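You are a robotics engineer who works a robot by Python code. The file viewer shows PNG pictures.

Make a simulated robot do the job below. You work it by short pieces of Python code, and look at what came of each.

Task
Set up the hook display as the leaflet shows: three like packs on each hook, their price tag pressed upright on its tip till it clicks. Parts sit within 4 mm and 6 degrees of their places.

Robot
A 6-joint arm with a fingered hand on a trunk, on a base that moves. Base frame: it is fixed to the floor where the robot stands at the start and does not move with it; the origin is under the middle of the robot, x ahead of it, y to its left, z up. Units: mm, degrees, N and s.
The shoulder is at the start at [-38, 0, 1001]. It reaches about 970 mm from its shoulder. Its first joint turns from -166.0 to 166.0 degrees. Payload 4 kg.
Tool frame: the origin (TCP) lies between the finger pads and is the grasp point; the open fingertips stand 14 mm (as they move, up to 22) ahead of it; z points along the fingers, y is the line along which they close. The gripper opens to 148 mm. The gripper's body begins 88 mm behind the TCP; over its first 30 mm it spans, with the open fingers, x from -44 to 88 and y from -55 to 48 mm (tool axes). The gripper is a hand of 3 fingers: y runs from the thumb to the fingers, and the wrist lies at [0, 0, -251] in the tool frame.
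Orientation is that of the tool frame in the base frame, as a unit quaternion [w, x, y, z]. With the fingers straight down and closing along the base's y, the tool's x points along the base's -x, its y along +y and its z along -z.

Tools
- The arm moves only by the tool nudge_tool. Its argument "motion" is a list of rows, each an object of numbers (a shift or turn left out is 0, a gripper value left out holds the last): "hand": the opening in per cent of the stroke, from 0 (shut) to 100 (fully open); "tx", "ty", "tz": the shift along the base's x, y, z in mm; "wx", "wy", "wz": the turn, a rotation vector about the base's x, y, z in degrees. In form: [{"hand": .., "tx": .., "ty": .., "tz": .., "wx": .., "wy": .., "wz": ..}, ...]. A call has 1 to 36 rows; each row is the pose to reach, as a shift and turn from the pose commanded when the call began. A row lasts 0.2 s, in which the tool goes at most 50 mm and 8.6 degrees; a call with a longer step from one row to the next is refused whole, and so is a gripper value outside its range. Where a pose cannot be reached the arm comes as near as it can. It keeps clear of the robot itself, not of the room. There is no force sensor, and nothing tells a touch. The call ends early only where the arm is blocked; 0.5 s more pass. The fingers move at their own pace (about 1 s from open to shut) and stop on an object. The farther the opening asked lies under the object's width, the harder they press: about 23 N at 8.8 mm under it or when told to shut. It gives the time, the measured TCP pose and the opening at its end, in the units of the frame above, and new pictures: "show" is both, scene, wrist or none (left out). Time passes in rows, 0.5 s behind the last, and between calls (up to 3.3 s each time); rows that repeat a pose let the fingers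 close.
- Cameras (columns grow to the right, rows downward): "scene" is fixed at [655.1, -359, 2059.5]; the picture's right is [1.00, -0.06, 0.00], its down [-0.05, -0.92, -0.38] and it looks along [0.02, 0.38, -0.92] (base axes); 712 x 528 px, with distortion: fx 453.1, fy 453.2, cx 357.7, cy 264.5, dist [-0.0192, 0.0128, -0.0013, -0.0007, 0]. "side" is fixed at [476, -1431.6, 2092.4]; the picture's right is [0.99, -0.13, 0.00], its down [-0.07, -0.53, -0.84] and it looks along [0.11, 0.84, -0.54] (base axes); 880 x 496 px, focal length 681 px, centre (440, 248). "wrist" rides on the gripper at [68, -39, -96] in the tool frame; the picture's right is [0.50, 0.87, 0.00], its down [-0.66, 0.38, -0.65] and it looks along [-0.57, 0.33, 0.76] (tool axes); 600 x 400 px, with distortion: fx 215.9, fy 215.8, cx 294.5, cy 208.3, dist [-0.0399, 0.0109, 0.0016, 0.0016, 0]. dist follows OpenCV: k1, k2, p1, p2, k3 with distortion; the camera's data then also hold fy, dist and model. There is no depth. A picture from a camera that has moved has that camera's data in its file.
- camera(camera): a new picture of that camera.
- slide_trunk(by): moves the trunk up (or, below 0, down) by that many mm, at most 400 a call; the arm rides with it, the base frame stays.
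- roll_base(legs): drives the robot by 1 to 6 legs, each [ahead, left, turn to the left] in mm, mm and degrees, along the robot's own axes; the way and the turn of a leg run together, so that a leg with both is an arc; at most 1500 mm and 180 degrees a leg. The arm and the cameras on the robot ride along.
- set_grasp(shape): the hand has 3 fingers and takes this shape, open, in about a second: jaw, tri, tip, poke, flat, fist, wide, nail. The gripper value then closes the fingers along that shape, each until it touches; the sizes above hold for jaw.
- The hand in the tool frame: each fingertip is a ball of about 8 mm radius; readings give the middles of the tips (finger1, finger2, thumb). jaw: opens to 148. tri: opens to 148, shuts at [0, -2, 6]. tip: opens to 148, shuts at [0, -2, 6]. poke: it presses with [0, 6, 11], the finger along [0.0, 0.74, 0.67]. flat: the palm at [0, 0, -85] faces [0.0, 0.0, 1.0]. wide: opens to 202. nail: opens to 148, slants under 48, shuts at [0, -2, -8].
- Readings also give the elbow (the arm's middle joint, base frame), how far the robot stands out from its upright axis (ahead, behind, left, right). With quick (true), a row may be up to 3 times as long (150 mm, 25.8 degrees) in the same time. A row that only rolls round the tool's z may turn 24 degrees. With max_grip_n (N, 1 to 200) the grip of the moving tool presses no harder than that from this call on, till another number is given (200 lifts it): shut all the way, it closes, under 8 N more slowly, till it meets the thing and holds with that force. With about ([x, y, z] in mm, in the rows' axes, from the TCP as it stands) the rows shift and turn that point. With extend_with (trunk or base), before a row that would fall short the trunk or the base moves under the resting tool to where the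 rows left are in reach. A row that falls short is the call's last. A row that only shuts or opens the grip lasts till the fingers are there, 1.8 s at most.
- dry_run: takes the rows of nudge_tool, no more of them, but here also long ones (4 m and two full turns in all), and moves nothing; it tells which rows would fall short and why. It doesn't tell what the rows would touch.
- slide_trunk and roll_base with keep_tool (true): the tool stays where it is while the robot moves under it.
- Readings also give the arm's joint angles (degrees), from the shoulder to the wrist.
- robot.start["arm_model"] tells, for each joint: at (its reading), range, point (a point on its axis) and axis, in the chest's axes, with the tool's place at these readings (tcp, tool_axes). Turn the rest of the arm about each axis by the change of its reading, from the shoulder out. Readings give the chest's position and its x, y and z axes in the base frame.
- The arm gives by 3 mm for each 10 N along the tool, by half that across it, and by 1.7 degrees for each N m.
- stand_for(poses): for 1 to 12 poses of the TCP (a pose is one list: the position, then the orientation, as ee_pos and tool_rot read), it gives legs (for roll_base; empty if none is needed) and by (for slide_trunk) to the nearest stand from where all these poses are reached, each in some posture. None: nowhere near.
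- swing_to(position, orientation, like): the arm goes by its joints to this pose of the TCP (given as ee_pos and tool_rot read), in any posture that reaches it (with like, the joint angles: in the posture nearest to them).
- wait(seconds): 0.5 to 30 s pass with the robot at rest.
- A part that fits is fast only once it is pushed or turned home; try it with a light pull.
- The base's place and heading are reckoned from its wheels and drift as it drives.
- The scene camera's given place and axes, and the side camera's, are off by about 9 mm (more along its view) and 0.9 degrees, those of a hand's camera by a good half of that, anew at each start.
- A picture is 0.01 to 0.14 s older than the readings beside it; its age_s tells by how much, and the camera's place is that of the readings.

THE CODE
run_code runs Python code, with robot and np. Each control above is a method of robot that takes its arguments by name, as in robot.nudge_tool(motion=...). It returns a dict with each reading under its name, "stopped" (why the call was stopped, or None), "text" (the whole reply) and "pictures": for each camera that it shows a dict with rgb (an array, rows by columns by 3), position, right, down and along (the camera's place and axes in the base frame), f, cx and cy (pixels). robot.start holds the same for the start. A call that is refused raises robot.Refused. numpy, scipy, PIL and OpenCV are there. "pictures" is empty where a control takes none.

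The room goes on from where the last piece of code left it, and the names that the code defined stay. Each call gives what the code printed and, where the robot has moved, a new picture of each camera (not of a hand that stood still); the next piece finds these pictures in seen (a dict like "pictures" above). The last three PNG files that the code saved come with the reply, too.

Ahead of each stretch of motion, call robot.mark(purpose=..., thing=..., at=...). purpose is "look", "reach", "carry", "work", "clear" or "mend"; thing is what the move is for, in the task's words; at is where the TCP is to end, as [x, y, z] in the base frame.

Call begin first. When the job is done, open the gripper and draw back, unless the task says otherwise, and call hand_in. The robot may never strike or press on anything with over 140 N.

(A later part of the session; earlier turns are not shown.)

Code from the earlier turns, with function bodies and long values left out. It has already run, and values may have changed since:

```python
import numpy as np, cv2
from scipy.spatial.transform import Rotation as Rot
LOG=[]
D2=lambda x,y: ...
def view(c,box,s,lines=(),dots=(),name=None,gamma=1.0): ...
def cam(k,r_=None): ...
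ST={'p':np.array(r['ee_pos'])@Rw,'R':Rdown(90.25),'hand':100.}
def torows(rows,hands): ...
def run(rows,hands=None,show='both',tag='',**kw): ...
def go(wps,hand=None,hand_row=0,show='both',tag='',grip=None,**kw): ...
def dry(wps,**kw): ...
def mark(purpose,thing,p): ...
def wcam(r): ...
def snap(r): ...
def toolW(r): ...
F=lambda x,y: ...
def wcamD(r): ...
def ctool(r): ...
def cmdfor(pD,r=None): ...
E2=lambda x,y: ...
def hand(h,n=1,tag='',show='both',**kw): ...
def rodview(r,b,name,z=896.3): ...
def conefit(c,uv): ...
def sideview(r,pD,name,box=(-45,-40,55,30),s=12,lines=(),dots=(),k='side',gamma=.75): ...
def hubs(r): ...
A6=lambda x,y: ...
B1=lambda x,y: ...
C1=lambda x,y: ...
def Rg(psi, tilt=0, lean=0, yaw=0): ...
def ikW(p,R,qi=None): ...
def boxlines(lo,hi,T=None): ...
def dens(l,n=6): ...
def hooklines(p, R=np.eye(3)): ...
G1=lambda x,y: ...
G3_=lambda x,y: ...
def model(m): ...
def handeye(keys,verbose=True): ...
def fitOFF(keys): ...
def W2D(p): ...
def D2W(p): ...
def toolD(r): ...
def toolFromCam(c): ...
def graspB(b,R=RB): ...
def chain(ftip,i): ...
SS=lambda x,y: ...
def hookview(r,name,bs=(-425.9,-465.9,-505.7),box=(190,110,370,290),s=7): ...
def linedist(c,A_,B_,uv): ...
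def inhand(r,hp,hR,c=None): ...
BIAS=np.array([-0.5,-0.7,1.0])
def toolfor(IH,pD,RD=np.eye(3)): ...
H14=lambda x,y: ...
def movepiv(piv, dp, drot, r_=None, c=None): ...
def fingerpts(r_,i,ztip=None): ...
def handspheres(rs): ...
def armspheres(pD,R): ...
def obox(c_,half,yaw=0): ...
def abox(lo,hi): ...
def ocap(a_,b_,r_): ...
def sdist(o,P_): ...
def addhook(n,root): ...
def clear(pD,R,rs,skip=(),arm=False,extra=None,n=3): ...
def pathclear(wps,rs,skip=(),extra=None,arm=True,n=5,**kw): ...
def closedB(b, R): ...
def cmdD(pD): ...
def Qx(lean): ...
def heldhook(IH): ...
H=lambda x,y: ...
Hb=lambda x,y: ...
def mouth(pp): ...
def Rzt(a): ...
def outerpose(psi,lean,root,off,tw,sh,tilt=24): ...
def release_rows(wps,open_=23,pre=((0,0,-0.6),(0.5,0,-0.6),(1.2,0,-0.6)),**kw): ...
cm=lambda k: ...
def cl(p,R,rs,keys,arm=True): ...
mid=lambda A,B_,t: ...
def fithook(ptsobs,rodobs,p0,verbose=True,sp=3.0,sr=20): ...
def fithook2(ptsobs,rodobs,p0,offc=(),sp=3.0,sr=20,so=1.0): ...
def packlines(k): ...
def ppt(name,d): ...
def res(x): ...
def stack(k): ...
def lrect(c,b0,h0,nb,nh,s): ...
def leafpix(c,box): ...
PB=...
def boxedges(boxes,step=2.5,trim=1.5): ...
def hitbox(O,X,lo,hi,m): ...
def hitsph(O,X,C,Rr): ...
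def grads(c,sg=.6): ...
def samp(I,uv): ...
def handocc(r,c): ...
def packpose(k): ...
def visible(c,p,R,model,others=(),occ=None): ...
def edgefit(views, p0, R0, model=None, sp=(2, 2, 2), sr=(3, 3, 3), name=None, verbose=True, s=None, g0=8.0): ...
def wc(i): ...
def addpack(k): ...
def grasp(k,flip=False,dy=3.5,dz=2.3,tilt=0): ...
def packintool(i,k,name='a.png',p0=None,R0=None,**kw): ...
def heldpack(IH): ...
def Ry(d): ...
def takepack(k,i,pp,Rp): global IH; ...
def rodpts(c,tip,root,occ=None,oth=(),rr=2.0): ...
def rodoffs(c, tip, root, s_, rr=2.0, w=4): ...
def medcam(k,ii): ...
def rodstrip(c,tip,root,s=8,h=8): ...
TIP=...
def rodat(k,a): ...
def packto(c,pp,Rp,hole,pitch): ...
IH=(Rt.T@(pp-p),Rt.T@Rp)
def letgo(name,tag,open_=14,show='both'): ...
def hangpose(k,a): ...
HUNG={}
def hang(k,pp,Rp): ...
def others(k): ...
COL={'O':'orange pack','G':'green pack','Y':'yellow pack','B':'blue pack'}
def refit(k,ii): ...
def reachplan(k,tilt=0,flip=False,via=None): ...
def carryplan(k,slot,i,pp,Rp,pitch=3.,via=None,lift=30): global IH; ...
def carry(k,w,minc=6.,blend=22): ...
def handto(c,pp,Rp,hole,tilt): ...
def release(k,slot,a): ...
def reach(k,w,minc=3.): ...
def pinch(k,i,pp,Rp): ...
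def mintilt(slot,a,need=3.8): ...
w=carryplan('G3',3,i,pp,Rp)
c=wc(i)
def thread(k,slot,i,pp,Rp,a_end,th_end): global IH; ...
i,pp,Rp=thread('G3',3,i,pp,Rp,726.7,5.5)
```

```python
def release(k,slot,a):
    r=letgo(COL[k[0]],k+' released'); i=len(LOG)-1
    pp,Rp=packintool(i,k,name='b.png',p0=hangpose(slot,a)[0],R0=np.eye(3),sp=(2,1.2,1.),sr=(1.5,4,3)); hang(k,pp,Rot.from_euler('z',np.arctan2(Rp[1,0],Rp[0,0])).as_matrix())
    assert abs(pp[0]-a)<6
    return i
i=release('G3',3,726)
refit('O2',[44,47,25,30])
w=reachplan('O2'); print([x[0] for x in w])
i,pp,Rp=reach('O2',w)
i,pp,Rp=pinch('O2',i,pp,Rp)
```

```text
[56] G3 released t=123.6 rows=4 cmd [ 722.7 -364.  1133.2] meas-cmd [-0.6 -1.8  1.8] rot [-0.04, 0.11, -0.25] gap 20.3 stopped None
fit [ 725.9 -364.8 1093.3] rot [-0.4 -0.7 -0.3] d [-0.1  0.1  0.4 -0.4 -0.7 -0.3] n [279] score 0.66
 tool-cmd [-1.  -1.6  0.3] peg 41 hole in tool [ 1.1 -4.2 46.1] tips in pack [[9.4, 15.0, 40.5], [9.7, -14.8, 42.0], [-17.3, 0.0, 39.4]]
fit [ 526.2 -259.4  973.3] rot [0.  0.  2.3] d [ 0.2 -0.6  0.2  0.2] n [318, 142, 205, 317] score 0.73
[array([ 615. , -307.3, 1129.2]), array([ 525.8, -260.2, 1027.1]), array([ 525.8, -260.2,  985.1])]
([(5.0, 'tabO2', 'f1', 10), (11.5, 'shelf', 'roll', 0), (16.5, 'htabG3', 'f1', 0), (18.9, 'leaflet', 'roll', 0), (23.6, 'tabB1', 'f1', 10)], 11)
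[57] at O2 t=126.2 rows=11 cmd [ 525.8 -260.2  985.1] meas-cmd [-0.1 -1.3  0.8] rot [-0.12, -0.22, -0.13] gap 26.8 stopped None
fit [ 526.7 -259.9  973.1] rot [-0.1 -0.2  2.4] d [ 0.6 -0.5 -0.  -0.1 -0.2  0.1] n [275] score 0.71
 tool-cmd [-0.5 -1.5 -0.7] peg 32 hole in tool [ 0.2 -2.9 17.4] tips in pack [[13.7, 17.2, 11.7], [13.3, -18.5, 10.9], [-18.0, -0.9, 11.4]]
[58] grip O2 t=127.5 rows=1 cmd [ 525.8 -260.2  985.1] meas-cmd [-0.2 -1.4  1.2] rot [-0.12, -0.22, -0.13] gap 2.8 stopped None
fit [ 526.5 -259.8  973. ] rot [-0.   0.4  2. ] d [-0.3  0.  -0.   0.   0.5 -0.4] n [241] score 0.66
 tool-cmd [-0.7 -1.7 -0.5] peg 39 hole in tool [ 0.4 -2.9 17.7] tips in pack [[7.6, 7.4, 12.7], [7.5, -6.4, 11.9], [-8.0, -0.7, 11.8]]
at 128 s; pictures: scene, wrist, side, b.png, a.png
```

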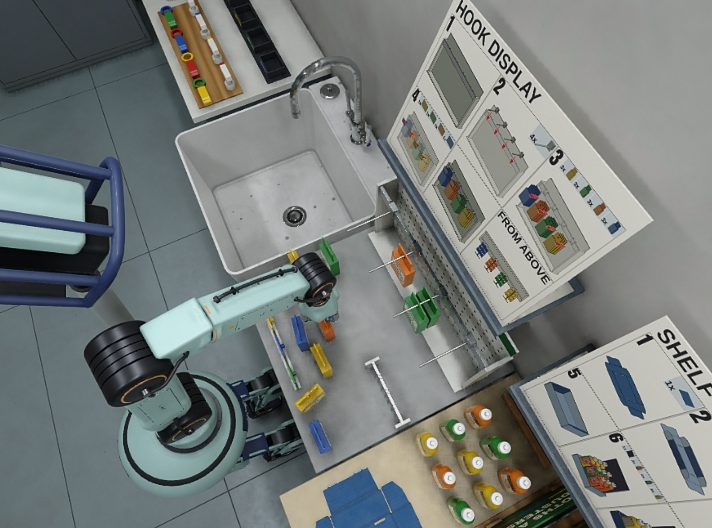

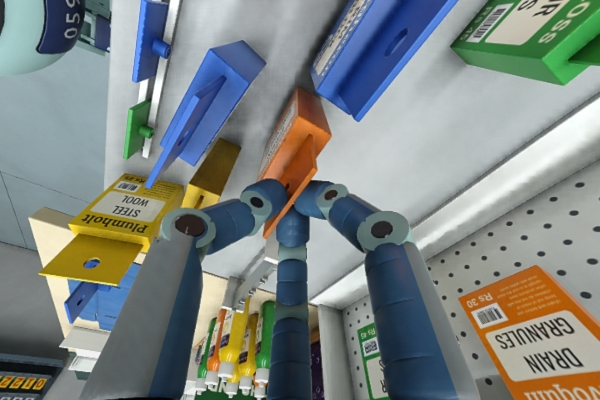

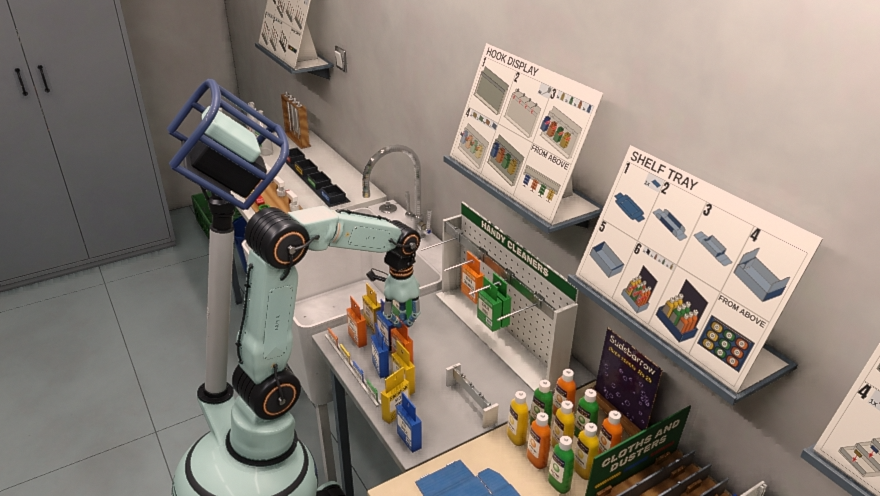

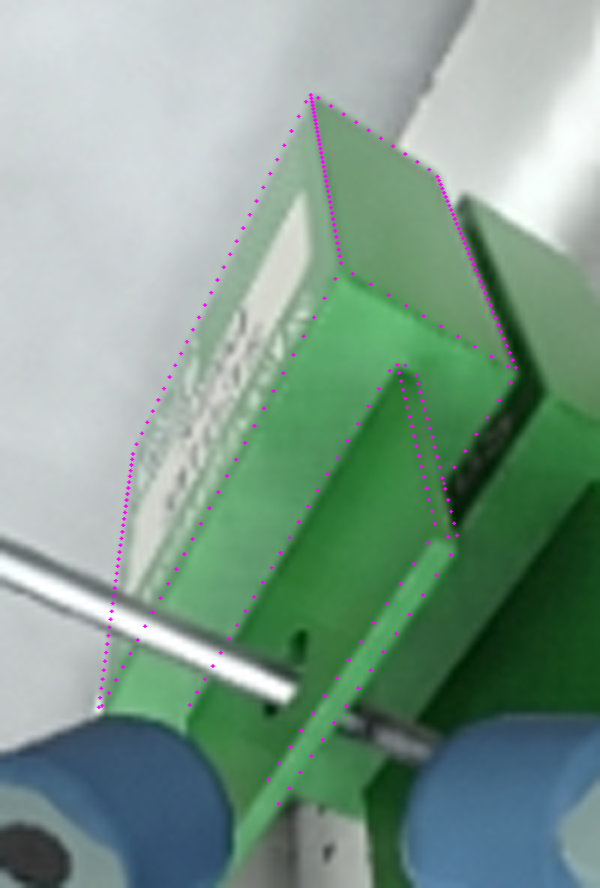

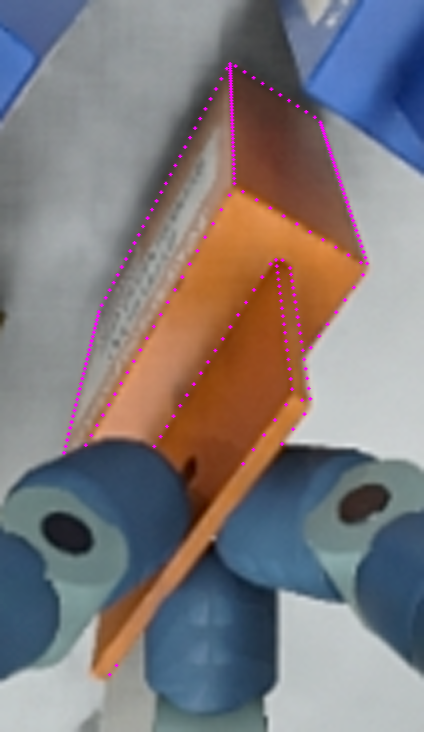

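```python
w=carryplan('O2',2,i,pp,Rp); print([x[0] for x in w])
i,pp,Rp=carry('O2',w); print('hole-tip',pp-TIP[2])
i,pp,Rp=thread('O2',2,i,pp,Rp,726.7,5.5)
```

```text
[array([ 525.8, -260.2, 1015.1]), array([ 622.8, -250.3, 1109.1]), array([ 646.8, -246.1, 1109.1])]
([(9.5, 'rodD2', 'f2', 7), (13.2, 'bodyB1', 'held', 2), (20.2, 'tabB1', 'held', 2), (29.2, 'bodyY2', 'held', 0), (34.3, 'bodyB2', 'held', 0)], 8)
[59] O2 before tip t=129.6 rows=8 cmd [ 646.8 -246.1 1109.1] meas-cmd [ 0.8 -1.3  1.3] rot [-0.06, 0.36, 0.18] gap 2.6 stopped None
fit [ 650.2 -244.8 1097.8] rot [-0.5 -5.1 -0.5] d [ 0.9  0.1  0.3 -0.4 -2.4 -0.7] n [239] score 0.63
 tool-cmd [-0.2 -0.6  0.1] peg 44 hole in tool [ 0.5 -1.4 17.5] tips in pack [[6.5, 6.2, 12.8], [6.6, -5.5, 12.0], [-7.3, -0.9, 12.4]]
hole-tip [-12.5   0.4   2.4]
([(7.7, 'shelf', 'roll', 7), (12.6, 'htabO3', 'f2', 7), (16.6, 'leaflet', 'wrist', 7), (32.9, 'sadD2', 'f2', 7)], 8)
[60] O2 on hook t=131.6 rows=8 cmd [ 722.4 -246.1 1109. ] meas-cmd [-0.5 -1.8  1.5] rot [-0.0, 0.22, 0.05] gap 2.9 stopped None
fit [ 725.9 -245.7 1097.8] rot [-0.8 -7.  -0.2] d [-0.2  0.1  0.5 -0.3  1.   0.3] n [201] score 0.61
 tool-cmd [-0.9 -1.3 -0.2] peg 46 hole in tool [ 0.6 -1.6 17. ] tips in pack [[6.4, 6.0, 12.4], [6.5, -5.7, 11.6], [-7.4, -1.0, 11.8]]
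hole-rod [ 0.  -0.6  1.3]
at 132 s; pictures: scene, wrist, side, a.png
```

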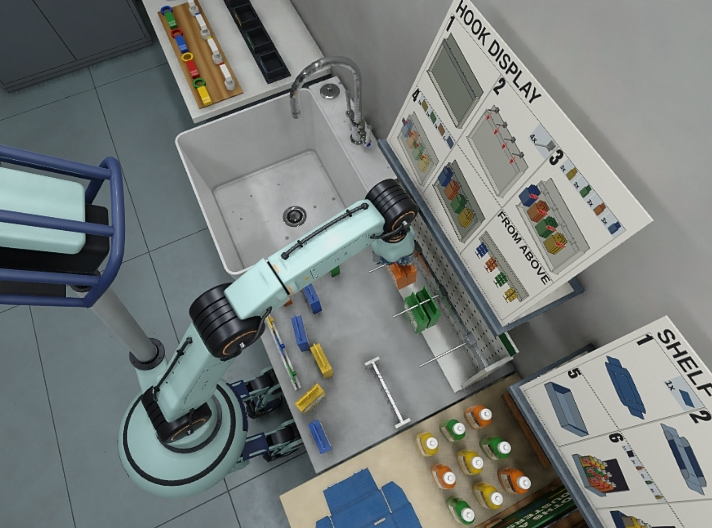

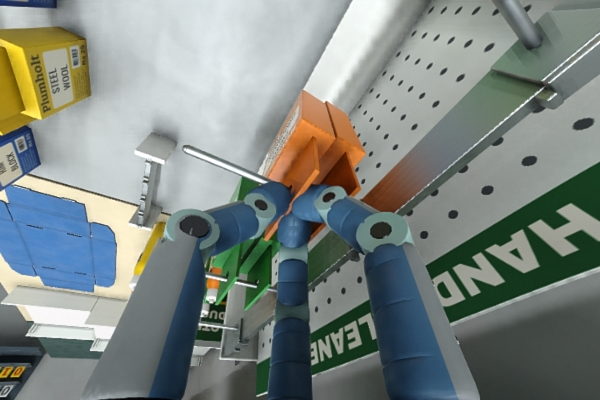

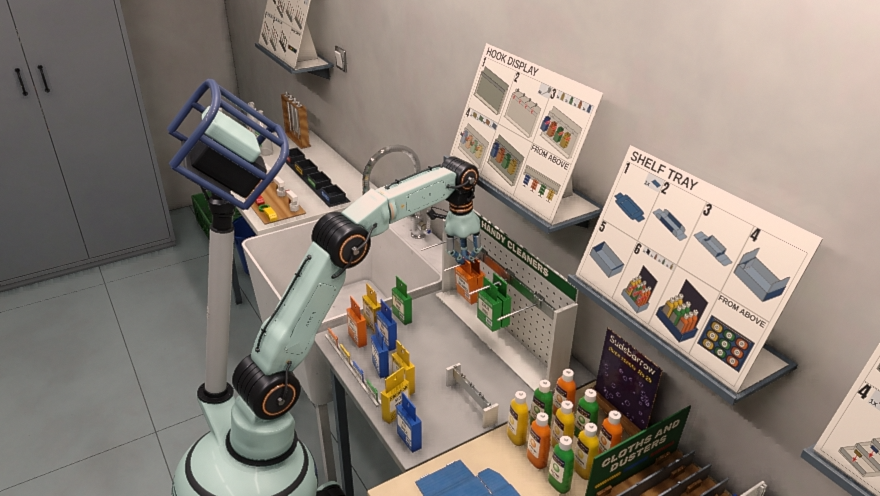

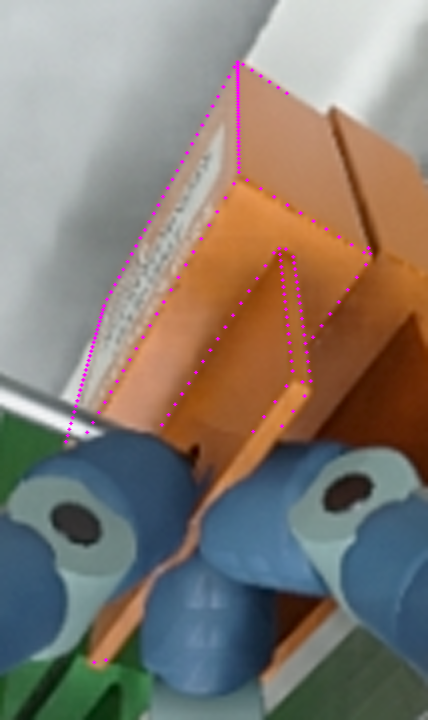

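```python
i=release('O2',2,726)
refit('G1',[25,26,31,58])
w=reachplan('G1',tilt=3); print([x[0] for x in w])
i,pp,Rp=reach('G1',w)
i,pp,Rp=pinch('G1',i,pp,Rp)
```

```text
[61] O2 released t=133.5 rows=4 cmd [ 720.  -246.1 1132.9] meas-cmd [-0.3 -1.  -0.4] rot [0.08, 0.29, 0.28] gap 21.6 stopped None
fit [ 726.  -245.2 1092.8] rot [-0.3 -0.7  0.9] d [ 0.  -0.2  0.  -0.3 -0.7  0.9] n [274] score 0.67
 tool-cmd [-1.  -0.8 -0.9] peg 66 hole in tool [ 0.5 -1.8 45.4] tips in pack [[6.8, 15.2, 39.6], [7.0, -15.9, 40.0], [-20.7, -1.1, 36.9]]
fit [616.2 -93.7 973.3] rot [0.  0.  2.6] d [ 0.7 -0.7  0.2  0.6] n [299, 274, 162, 131] score 0.78
[array([ 611.2, -109.4, 1128.9]), array([ 615.2,  -94.2, 1027.2]), array([615.2, -94.2, 985.2])]
([(5.3, 'tabG1', 'f1', 10), (8.1, 'rodD1', 'f2', 7), (13.2, 'shelf', 'roll', 0), (17.1, 'htabO2', 'f2', 1), (20.6, 'leaflet', 'roll', 0)], 11)
[62] at G1 t=136.2 rows=11 cmd [615.2 -94.2 985.2] meas-cmd [ 0.2 -1.8  2.2] rot [-0.07, -0.31, -0.2] gap 27.1 stopped None
fit [616.  -94.4 973.3] rot [0.  0.3 2.2] d [-0.2 -0.7  0.2  0.   0.3 -0.4] n [272] score 0.72
 tool-cmd [ 0.  -2.   0.1] peg 38 hole in tool [ 0.6 -5.1 17.9] tips in pack [[13.9, 18.0, 13.3], [14.8, -18.6, 12.3], [-16.9, -0.8, 11.7]]
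[63] grip G1 t=137.7 rows=2 cmd [613.2 -94.3 985.1] meas-cmd [ 0.1 -1.8  1.9] rot [-0.07, -0.31, -0.2] gap 3.2 stopped None
fit [615.1 -93.8 973.4] rot [-0.1  0.   2. ] d [-0.8  0.6  0.1 -0.1 -0.2 -0.3] n [241] score 0.71
 tool-cmd [ 0.1 -1.1 -0.1] peg 36 hole in tool [ 0.3 -3.9 17.6] tips in pack [[9.1, 6.9, 11.3], [8.0, -9.1, 11.1], [-9.3, -0.4, 10.0]]
at 138 s; pictures: scene, wrist, side, b.png, a.png
```

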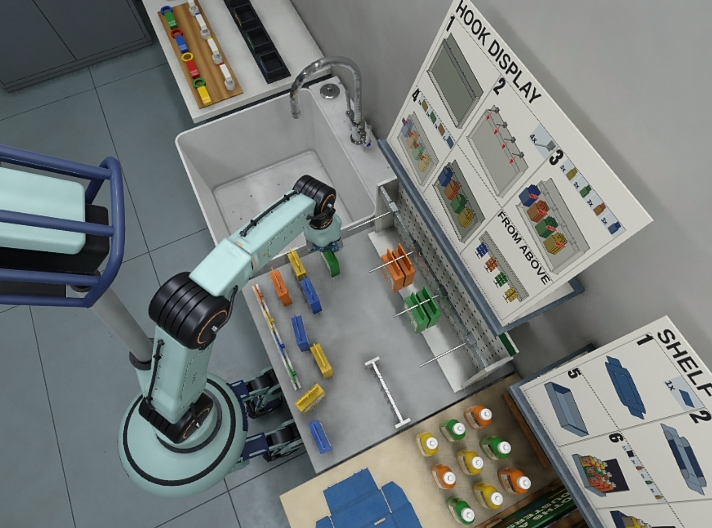

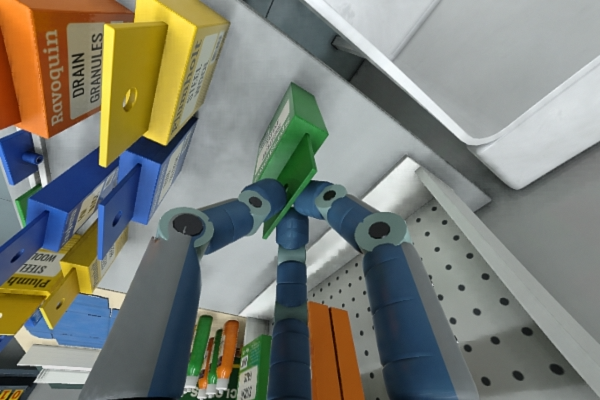

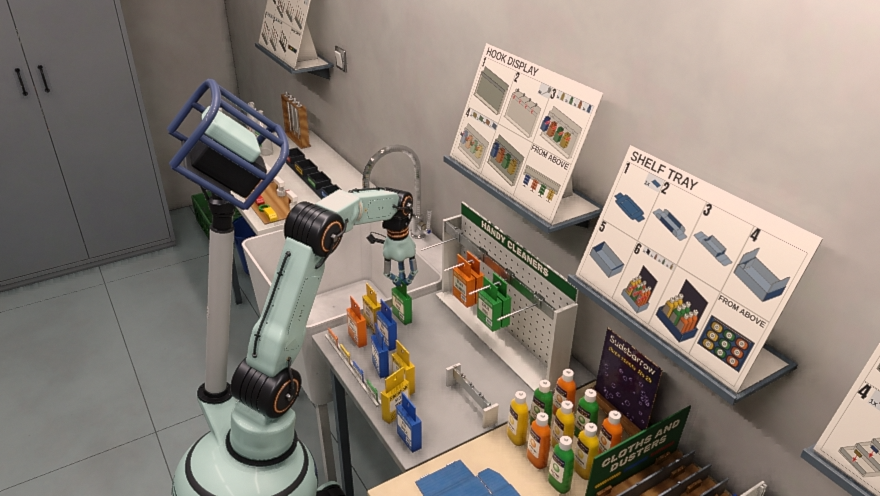

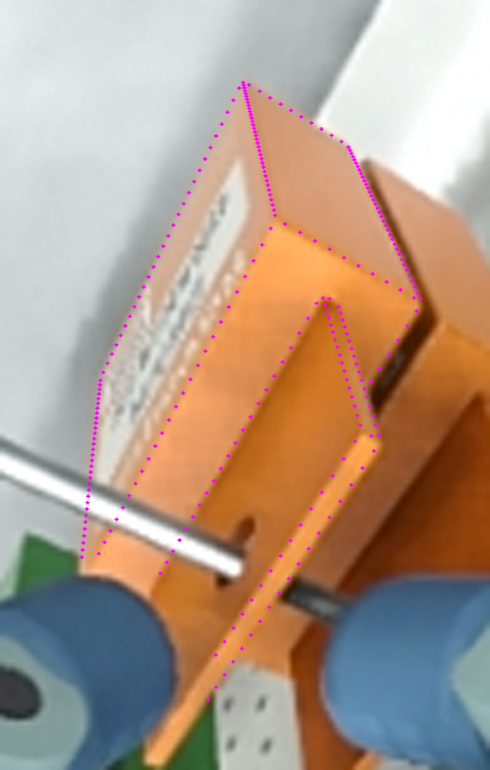

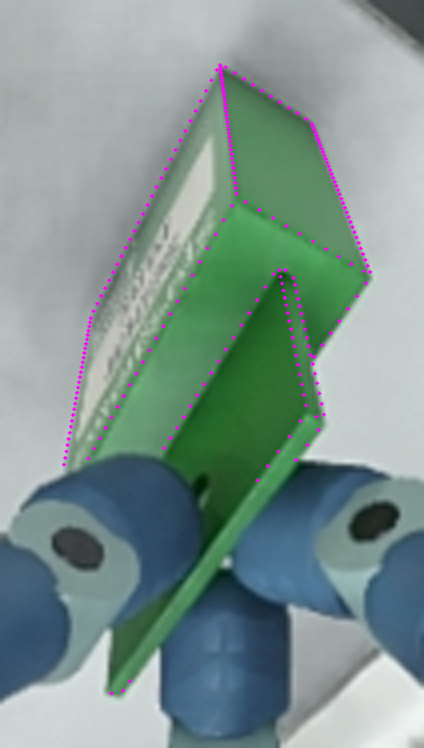

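```python
w=carryplan('G1',3,i,pp,Rp,pitch=0.5,via=[(602,-200,1062)]); w[0]=(w[0][0]+[-5,0,0],None,150); print([x[0] for x in w])
i,pp,Rp=carry('G1',w); print('hole-tip',pp-TIP[3])
i,pp,Rp=thread('G1',3,i,pp,Rp,696.2,0.5)
```

```text
[array([ 608.2,  -94.3, 1015.1]), array([ 602., -200., 1062.]), array([ 624. , -351.7, 1109.3]), array([ 648. , -365.7, 1109.3])]
([(8.9, 'rodD3', 'f2', 11), (11.9, 'rodD1', 'palm', 0), (21.0, 'rodD2', 'f1', 7), (49.1, 'hbodyG3', 'held', 11), (49.8, 'tabY1', 'th', 0)], 12)
[64] G1 before tip t=140.5 rows=12 cmd [ 648.  -365.7 1109.3] meas-cmd [ 0.4 -1.5  1. ] rot [0.06, -0.01, -0.08] gap 3.5 stopped None
fit [ 648.2 -365.8 1097.9] rot [ 0.9 -0.7  1.2] d [-0.5  0.1  0.2  0.8 -0.3  1.1] n [244] score 0.68
 tool-cmd [-1.  -1.9 -0.1] peg 29 hole in tool [ 0.4 -2.8 17.4] tips in pack [[5.7, 4.7, 13.0], [7.2, -5.6, 12.5], [-6.3, -0.3, 12.2]]
hole-tip [-14.5  -0.9   2.1]
([(9.4, 'htabG3', 'f1', 5), (15.4, 'shelf', 'wrist', 5), (22.4, 'leaflet', 'wrist', 5), (34.5, 'htabG2', 'f1', 5)], 6)
[65] G1 on hook t=142.2 rows=6 cmd [ 695.6 -364.4 1108.5] meas-cmd [ 0.3 -0.8 -0.2] rot [0.19, -0.0, 0.27] gap 3.5 stopped None
fit [ 696.1 -364.2 1097.3] rot [ 0.4 -1.   0.1] d [-0.1 -0.2  0.5  0.2  0.  -0. ] n [243] score 0.65
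 tool-cmd [-0.6 -1.  -0.5] peg 30 hole in tool [ 0.2 -2.9 16.9] tips in pack [[5.8, 4.9, 12.4], [7.3, -5.4, 12.0], [-6.2, -0.0, 11.7]]
hole-rod [0.  0.7 1. ]
at 142 s; pictures: scene, wrist, side, a.png
```

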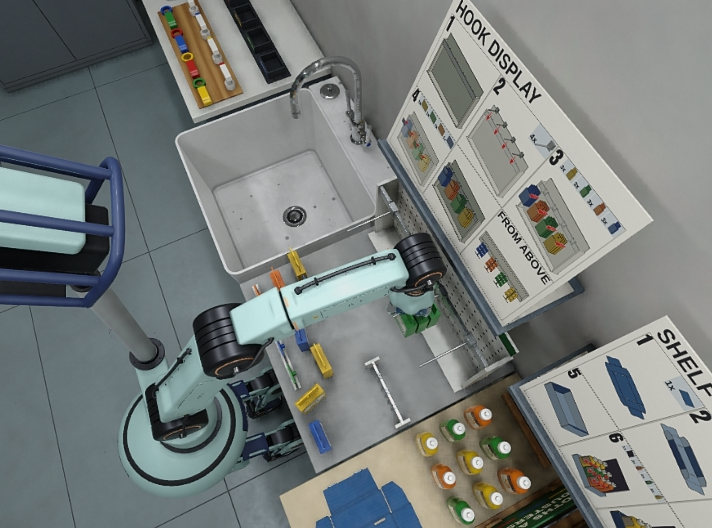

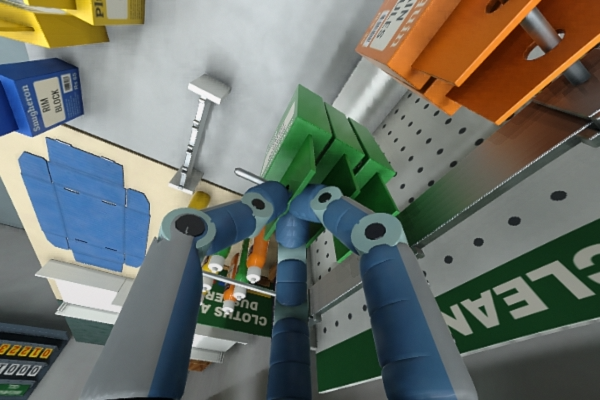

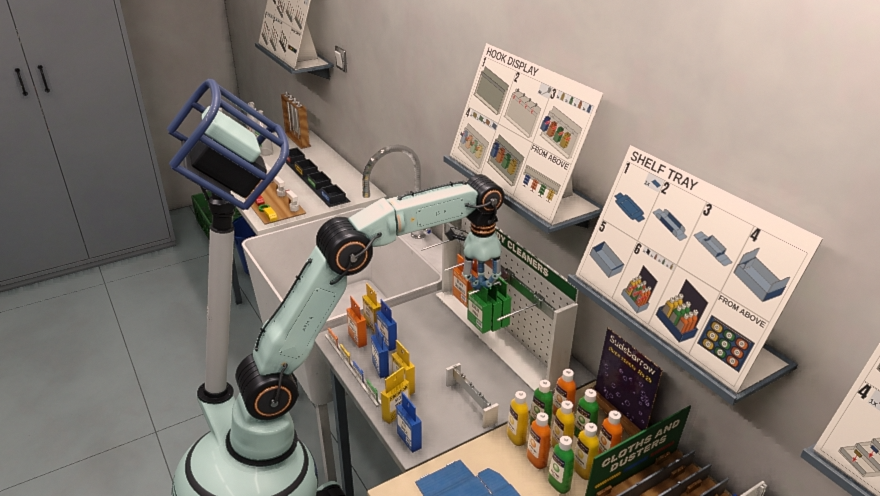

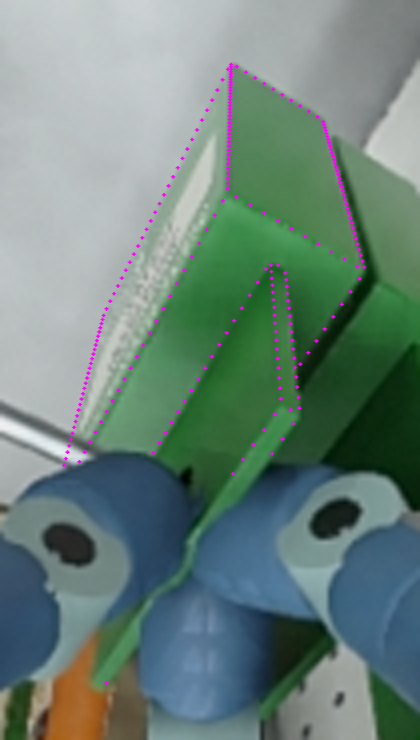

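```python
i=release('G1',3,696)
refit('Y2',[53,44,41,30])
w=reachplan('Y2'); print([x[0] for x in w])
i,pp,Rp=reach('Y2',w)
i,pp,Rp=pinch('Y2',i,pp,Rp)
```

```text
[66] G1 released t=144.0 rows=4 cmd [ 695.3 -364.  1132.5] meas-cmd [-0.5 -0.8  1.6] rot [0.22, -0.26, 0.11] gap 20.1 stopped None
fit [ 696.7 -364.6 1092.7] rot [-0.7 -0.8  0.2] d [ 0.7  0.3  0.2 -0.7 -0.8  0.2] n [272] score 0.66
 tool-cmd [-1.  -0.9 -0.7] peg 35 hole in tool [-0.5 -2.2 45.3] tips in pack [[11.9, 14.5, 38.6], [11.0, -14.4, 39.5], [-16.2, 0.8, 39.5]]
fit [ 481.3 -346.7  973.4] rot [0.  0.  2.2] d [-0.1 -0.5  0.3  0.4] n [306, 320, 256, 159] score 0.72
[array([ 615. , -357.9, 1128.5]), array([ 481.3, -347.7, 1027.1]), array([ 481.3, -347.7,  985.1])]
([(5.0, 'tabY2', 'f2', 10), (15.7, 'htabG1', 'f1', 1), (20.6, 'shelf', 'roll', 0), (21.6, 'htabG3', 'f1', 0), (25.7, 'rodD3', 'f2', 2)], 11)
[67] at Y2 t=146.5 rows=11 cmd [ 481.3 -347.7  985.1] meas-cmd [ 0.1 -1.5  1. ] rot [-0.03, -0.16, -0.33] gap 25.9 stopped None
fit [ 481.8 -346.8  973.1] rot [-0.   0.1  2.6] d [ 0.5 -0.1  0.  -0.   0.1  0.4] n [272] score 0.67
 tool-cmd [-0.5 -1.5  0.5] peg 19 hole in tool [ 0.6 -3.  18.5] tips in pack [[14.1, 17.1, 12.6], [12.1, -19.4, 12.8], [-17.7, -0.3, 12.4]]
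[68] grip Y2 t=148.4 rows=2 cmd [ 481.3 -347.7  983.9] meas-cmd [ 0.5 -2.   0.9] rot [-0.06, -0.32, -0.33] gap 2.3 stopped None
fit [ 483.4 -347.1  973.2] rot [-0.  -1.5  2.8] d [ 1.5 -0.3  0.1  0.  -1.6  0.2] n [238] score 0.65
 tool-cmd [-0.7 -1.4  0.2] peg 21 hole in tool [ 0.  -1.2 16.9] tips in pack [[5.2, 5.3, 12.4], [5.7, -5.3, 11.7], [-7.3, -0.3, 11.5]]
at 148 s; pictures: scene, wrist, side, b.png, a.png
```

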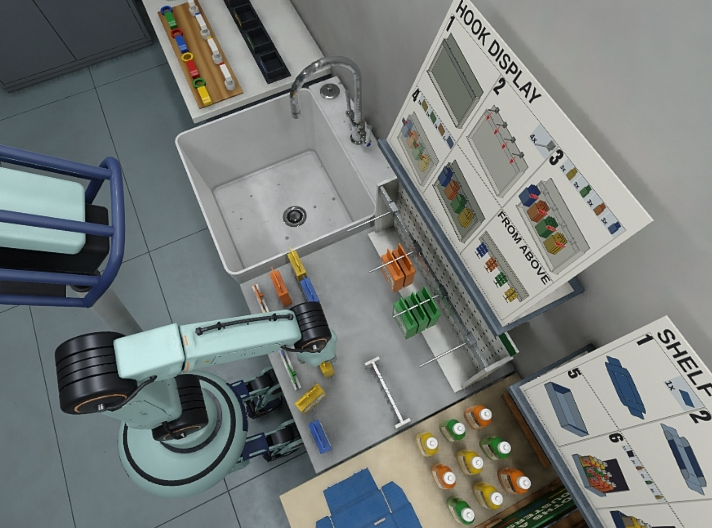

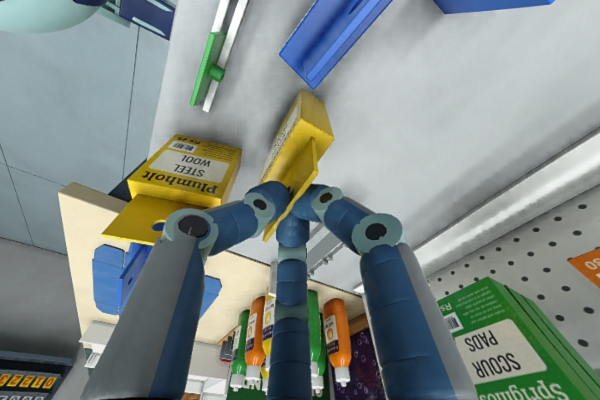

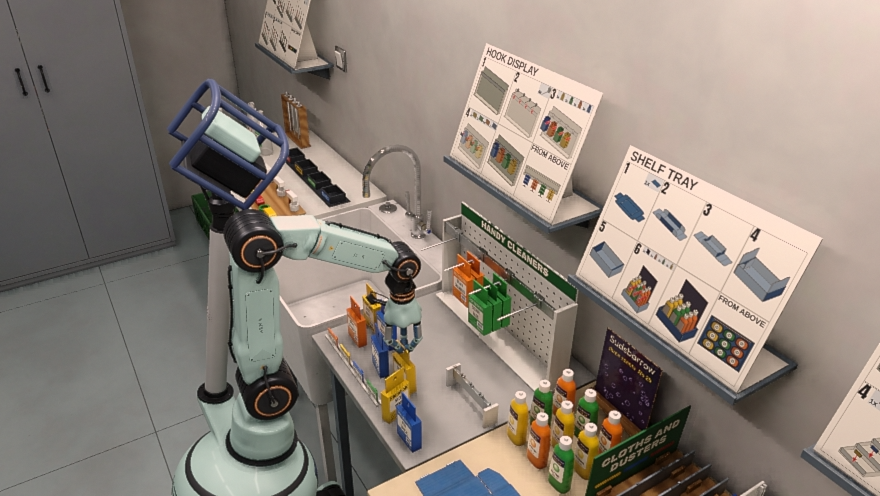

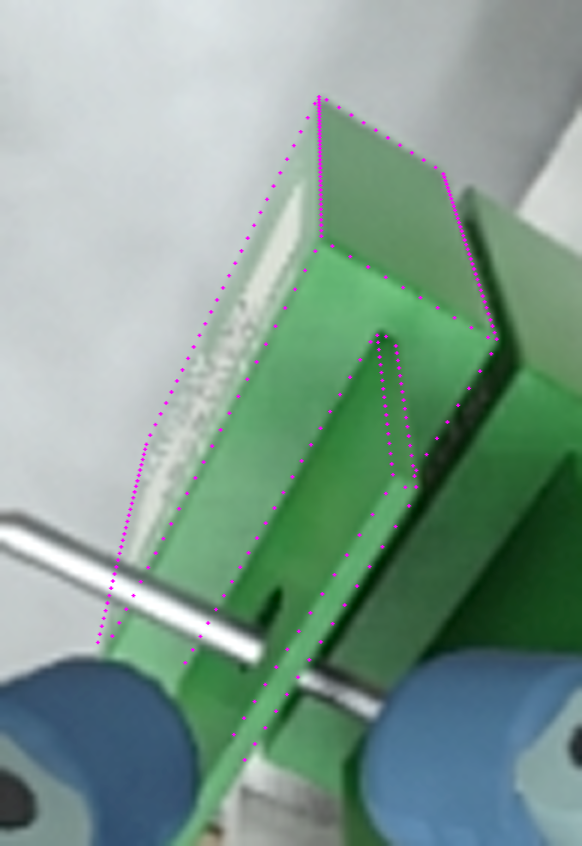

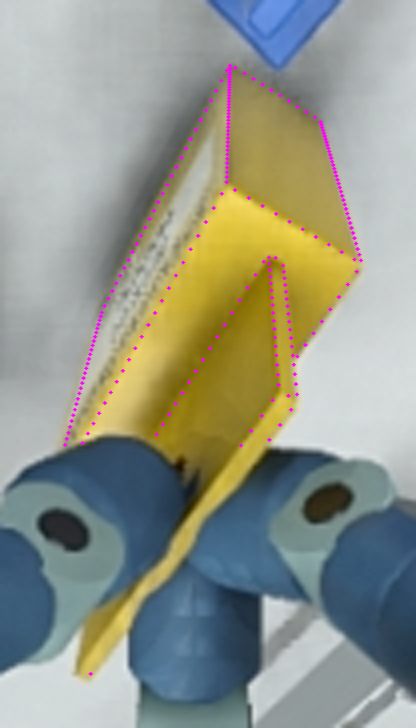

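```python
w=carryplan('Y2',4,i,pp,Rp,via=[(535,-405,1090)]); print([x[0] for x in w])
i,pp,Rp=carry('Y2',w); print('hole-tip',pp-TIP[4])
i,pp,Rp=thread('Y2',4,i,pp,Rp,757.3,13.2)
```

```text
[array([ 481.3, -347.7, 1013.9]), array([ 535., -405., 1090.]), array([ 624. , -473.5, 1108.2]), array([ 648. , -487.5, 1108.2])]
([(8.7, 'rodD4', 'f2', 9), (17.1, 'bodyB2', 'held', 0), (28.5, 'tabB2', 'held', 0), (28.7, 'bodyY3', 'held', 0), (39.1, 'tabY3', 'held', 1)], 10)
[69] Y2 before tip t=150.8 rows=10 cmd [ 648.  -487.5 1108.2] meas-cmd [ 0.8 -1.3 -0.5] rot [-0.08, 0.2, -0.08] gap 2.3 stopped None
fit [ 649.4 -487.3 1096.9] rot [ 0.  -4.2  0.3] d [ 0.8  0.1  0.2 -0.  -1.5  0.3] n [238] score 0.62
 tool-cmd [-1.3 -1.3 -0.7] peg 38 hole in tool [ 0.2 -1.4 16.7] tips in pack [[5.4, 5.2, 12.2], [6.0, -5.4, 11.5], [-8.3, 0.4, 11.1]]
hole-tip [-13.6  -0.3   1.6]
([(6.3, 'shelf', 'roll', 7), (7.6, 'sadD4', 'f2', 7), (11.1, 'rail', 'f2', 7), (15.3, 'leaflet', 'wrist', 7)], 8)
[70] Y2 on hook t=152.8 rows=8 cmd [ 752.1 -486.7 1109.5] meas-cmd [-0.8 -1.3  2.1] rot [0.05, 0.01, 0.09] gap 2.3 stopped None
fit [ 754.9 -486.5 1098.6] rot [ 0.1 -9.2 -0.1] d [-1.2  0.3 -0.1  0.2  5.5 -0.4] n [241] score 0.59
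 tool-cmd [-1.9 -1.2 -0.3] peg 31 hole in tool [ 0.4 -2.7 16.6] tips in pack [[5.4, 5.0, 12.6], [6.1, -5.6, 11.9], [-8.1, 0.1, 10.2]]
hole-rod [0.  0.4 1.7]
at 153 s; pictures: scene, wrist, side, a.png
```

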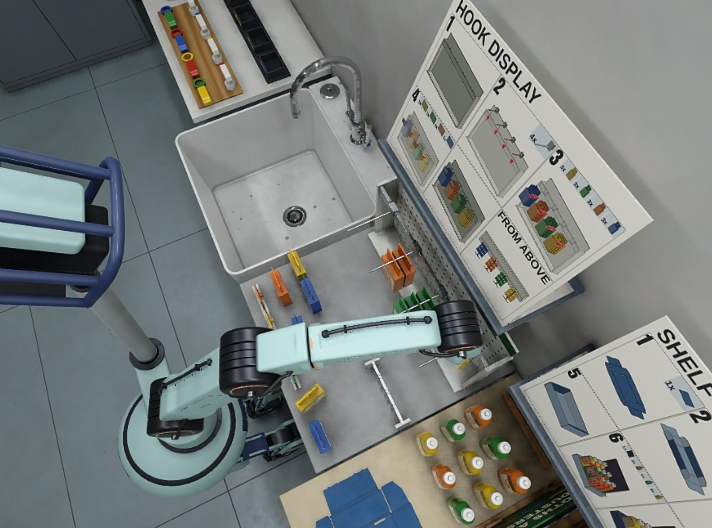

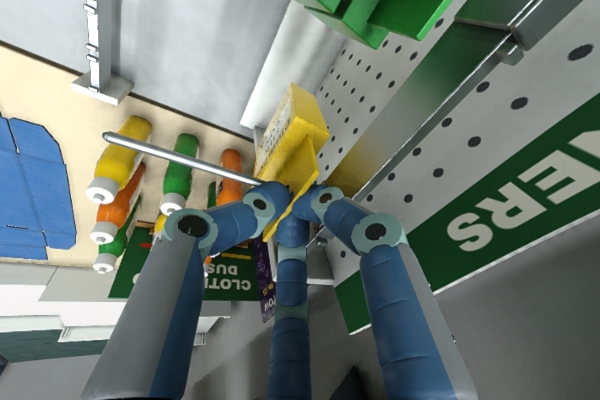

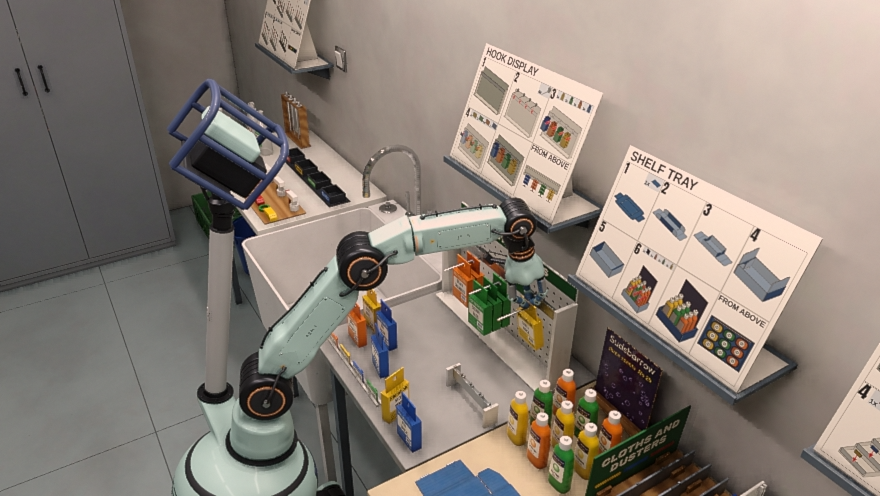

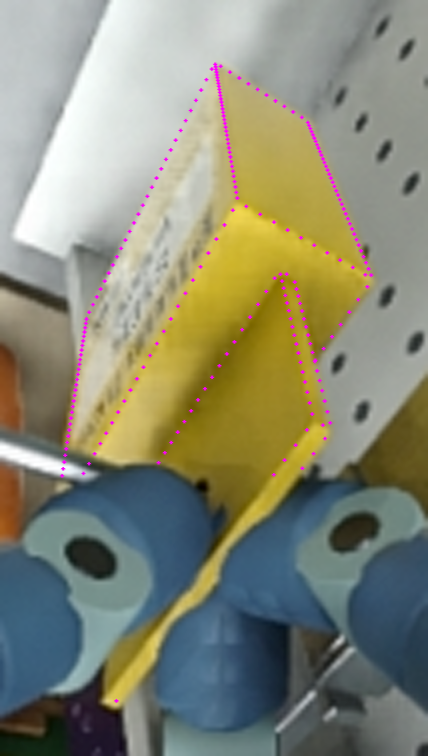

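```python
def letgo(name,tag,open_=14,show='both',da=0.):
    p0=ST['p']+[da,0,0]; R0=ST['R'].copy(); p1=p0+R0@[0,0.8,0.8]; p2=p0+R0@[0,1.6,0.8]; p3=p0+R0@[0,1.6,-9]; p4=p0+R0@[0,0,-24]
    mark('clear',name,p4)
    return run([(p1,R0),(p2,R0),(p3,R0),(p4,R0)],[None,open_,None,None],show=show,tag=tag)
def release(k,slot,a,da=0.):
    r=letgo(COL[k[0]],k+' released',da=da); i=len(LOG)-1
    pp,Rp=packintool(i,k,name='b.png',p0=hangpose(slot,a)[0],R0=np.eye(3),sp=(2,1.2,1.),sr=(1.5,4,3)); hang(k,pp,Rot.from_euler('z',np.arctan2(Rp[1,0],Rp[0,0])).as_matrix())
    assert abs(pp[0]-a)<6
    return i
i=release('Y2',4,756,da=1.5)
refit('Y3',[68,58,53,15])
w=reachplan('Y3',flip=True,via=[np.array([615,-470,1128.]),np.array([470,-432,1075.])]); w[0]=(w[0][0],Rg(0,6,0,-25)); w[1]=(w[1][0],Rg(0,1,0,-62)); print([x[0] for x in w])
print(dry(w,blend=25,w_=41))
i,pp,Rp=reach('Y3',w)
i,pp,Rp=pinch('Y3',i,pp,Rp)
```

```text
[71] Y2 released t=155.7 rows=4 cmd [ 748.1 -486.7 1132.9] meas-cmd [ 0.1 -2.4  1.1] rot [-0.06, -0.21, -0.08] gap 22.8 stopped None
fit [ 757.4 -486.3 1093.4] rot [-0.3 -0.8 -0.7] d [ 1.4  0.6  0.3 -0.3 -0.8 -0.7] n [279] score 0.67
 tool-cmd [-1.7 -0.8 -0.4] peg 28 hole in tool [ 0.4 -3.2 45.8] tips in pack [[3.7, 15.5, 41.6], [3.4, -16.4, 42.9], [-24.1, -1.6, 35.6]]
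fit [ 418.8 -420.4  973.8] rot [  0.    0.  106.7] d [ 0.8 -0.4  0.7  0.8] n [191, 181, 257, 271] score 0.72
[array([ 615., -470., 1128.]), array([ 470., -432., 1075.]), array([ 416.8, -424.8, 1027.1]), array([ 416.8, -424.8,  985.1])]
every row is in reach
fingertips at the last pose, as now bent (base frame): [[570.0, -224.0, 980.0], [545.0, -244.0, 981.0], [539.0, -212.0, 980.0]]
([(3.7, 'tabY3', 'f1', 13), (12.5, 'shelf', 'roll', 0), (18.0, 'htabY2', 'f2', 0), (19.6, 'sadD4', 'f1', 0), (20.7, 'leaflet', 'roll', 0)], 14)
[72] at Y3 t=158.9 rows=14 cmd [ 416.8 -424.8  985.1] meas-cmd [-0.9 -1.3  0.7] rot [0.01, 0.11, 0.11] gap 27.7 stopped None
fit [ 418.6 -421.2  973.2] rot [ -0.1   0.  107.1] d [-0.3 -0.8  0.1 -0.1 -0.1  0.4] n [270] score 0.65
 tool-cmd [-1.2  0.   0.1] peg 0 hole in tool [-0.2 -1.5 18.1] tips in pack [[-12.4, -18.7, 11.4], [-13.0, 18.2, 12.9], [20.2, -0.1, 11.6]]
[73] grip Y3 t=160.6 rows=2 cmd [ 417.2 -426.2  984.2] meas-cmd [-0.2 -1.1  1.3] rot [0.01, 0.11, 0.11] gap 3.6 stopped None
fit [ 419.1 -420.6  973.2] rot [ -0.2  -0.  107.2] d [ 0.5  0.7 -0.   0.  -0.1  0.1] n [241] score 0.61
 tool-cmd [-0.6  0.4  0.4] peg 0 hole in tool [-0.3 -3.3 17.6] tips in pack [[-8.6, -8.6, 11.6], [-6.8, 6.8, 10.7], [8.3, -0.3, 11.8]]
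at 161 s; pictures: scene, wrist, side, b.png, a.png
```

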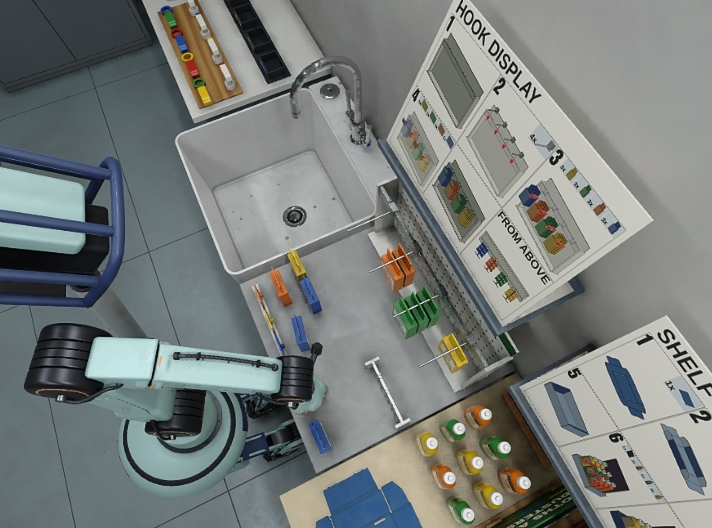

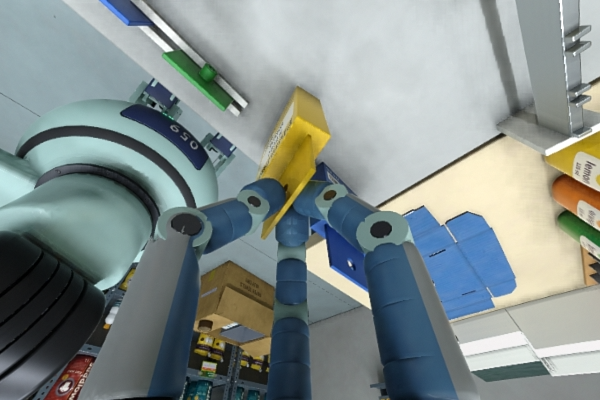

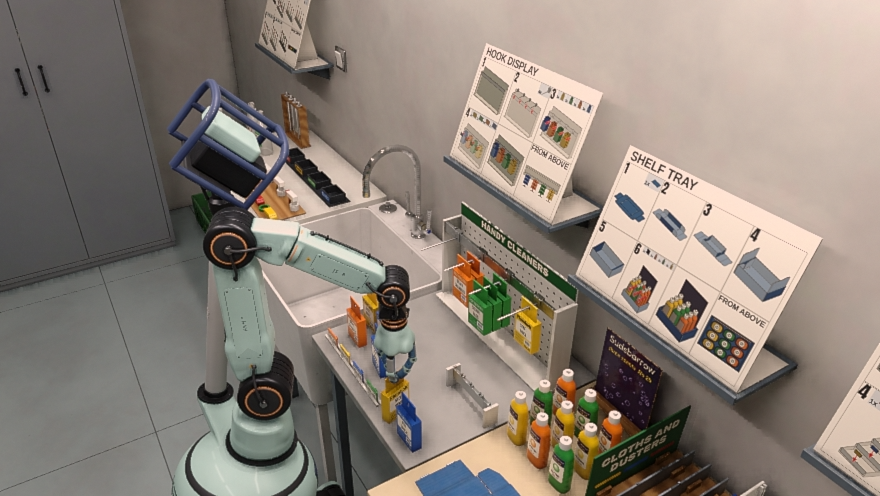

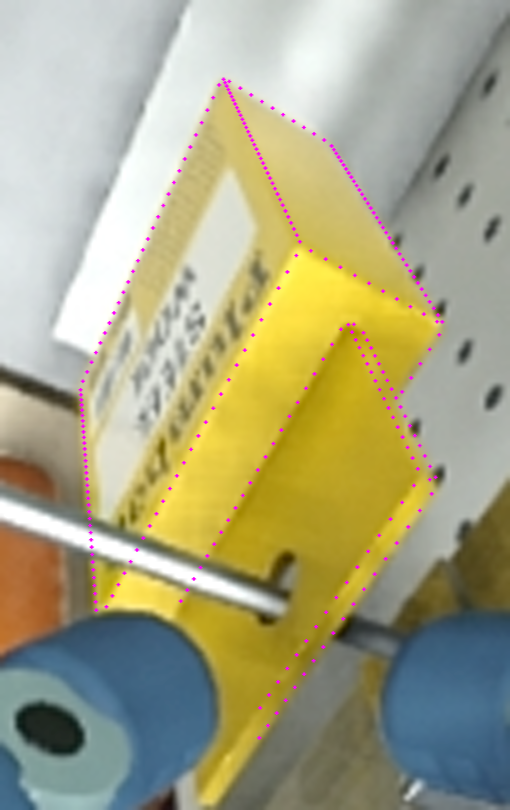

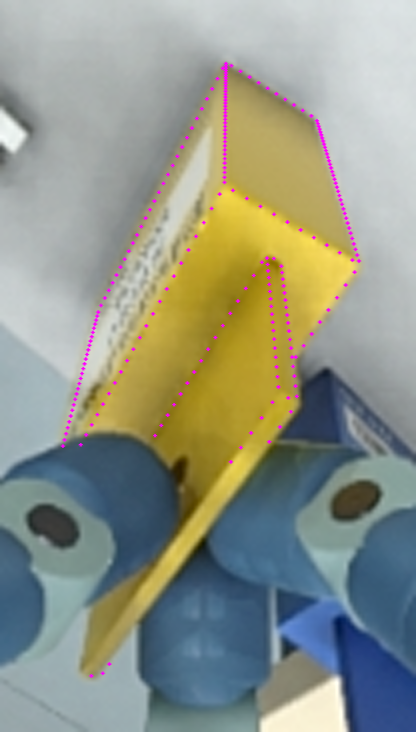

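```python
w=carryplan('Y3',4,i,pp,Rp,via=[(530,-455,1092)]); print([x[0] for x in w])
i,pp,Rp=carry('Y3',w); print('hole-tip',pp-TIP[4])
i,pp,Rp=thread('Y3',4,i,pp,Rp,726.9,5.5)
```

```text
[array([ 417.2, -426.2, 1014.2]), array([ 530., -455., 1092.]), array([ 623.9, -473.2, 1108.8]), array([ 647.9, -487.2, 1108.8])]
([(9.2, 'rodD4', 'f2', 13), (17.6, 'bodyB3', 'held', 3), (28.8, 'tabB3', 'held', 3), (49.8, 'srail', 'held', 9), (51.8, 'hbodyG1', 'held', 12)], 14)
[74] Y3 before tip t=163.9 rows=14 cmd [ 647.9 -487.2 1108.8] meas-cmd [ 1.2 -1.1 -0.5] rot [0.27, -0.12, -0.13] gap 2.2 stopped None
fit [ 649.  -487.5 1096.7] rot [-0.9 -2.9  0.2] d [ 0.1 -0.5  0.2 -0.9 -0.1  0.2] n [236] score 0.63
 tool-cmd [-1.  -0.9 -0.9] peg 23 hole in tool [-0.7 -2.2 17.3] tips in pack [[6.1, 5.6, 12.7], [6.2, -4.8, 11.7], [-8.4, 0.8, 11.9]]
hole-tip [-14.   -0.5   1.4]
([(5.2, 'shelf', 'wrist', 7), (11.4, 'leaflet', 'wrist', 7), (13.4, 'htabY2', 'f2', 7), (31.4, 'sadD4', 'f2', 7)], 8)
[75] Y3 on hook t=165.8 rows=8 cmd [ 724.6 -486.6 1109.7] meas-cmd [ 0.9 -0.6  1.2] rot [0.08, 0.03, -0.02] gap 2.2 stopped None
fit [ 726.5 -486.9 1098.6] rot [ 0.1 -5.1 -0.1] d [-0.4 -0.1  0.2  0.1  0.7 -0.3] n [208] score 0.62
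 tool-cmd [-0.7 -0.8 -0. ] peg 24 hole in tool [-0.8 -2.6 17.1] tips in pack [[6.2, 5.8, 12.5], [6.4, -4.6, 11.6], [-8.3, 0.9, 11.5]]
hole-rod [0.  0.  2.2]
at 166 s; pictures: scene, wrist, side, a.png
```

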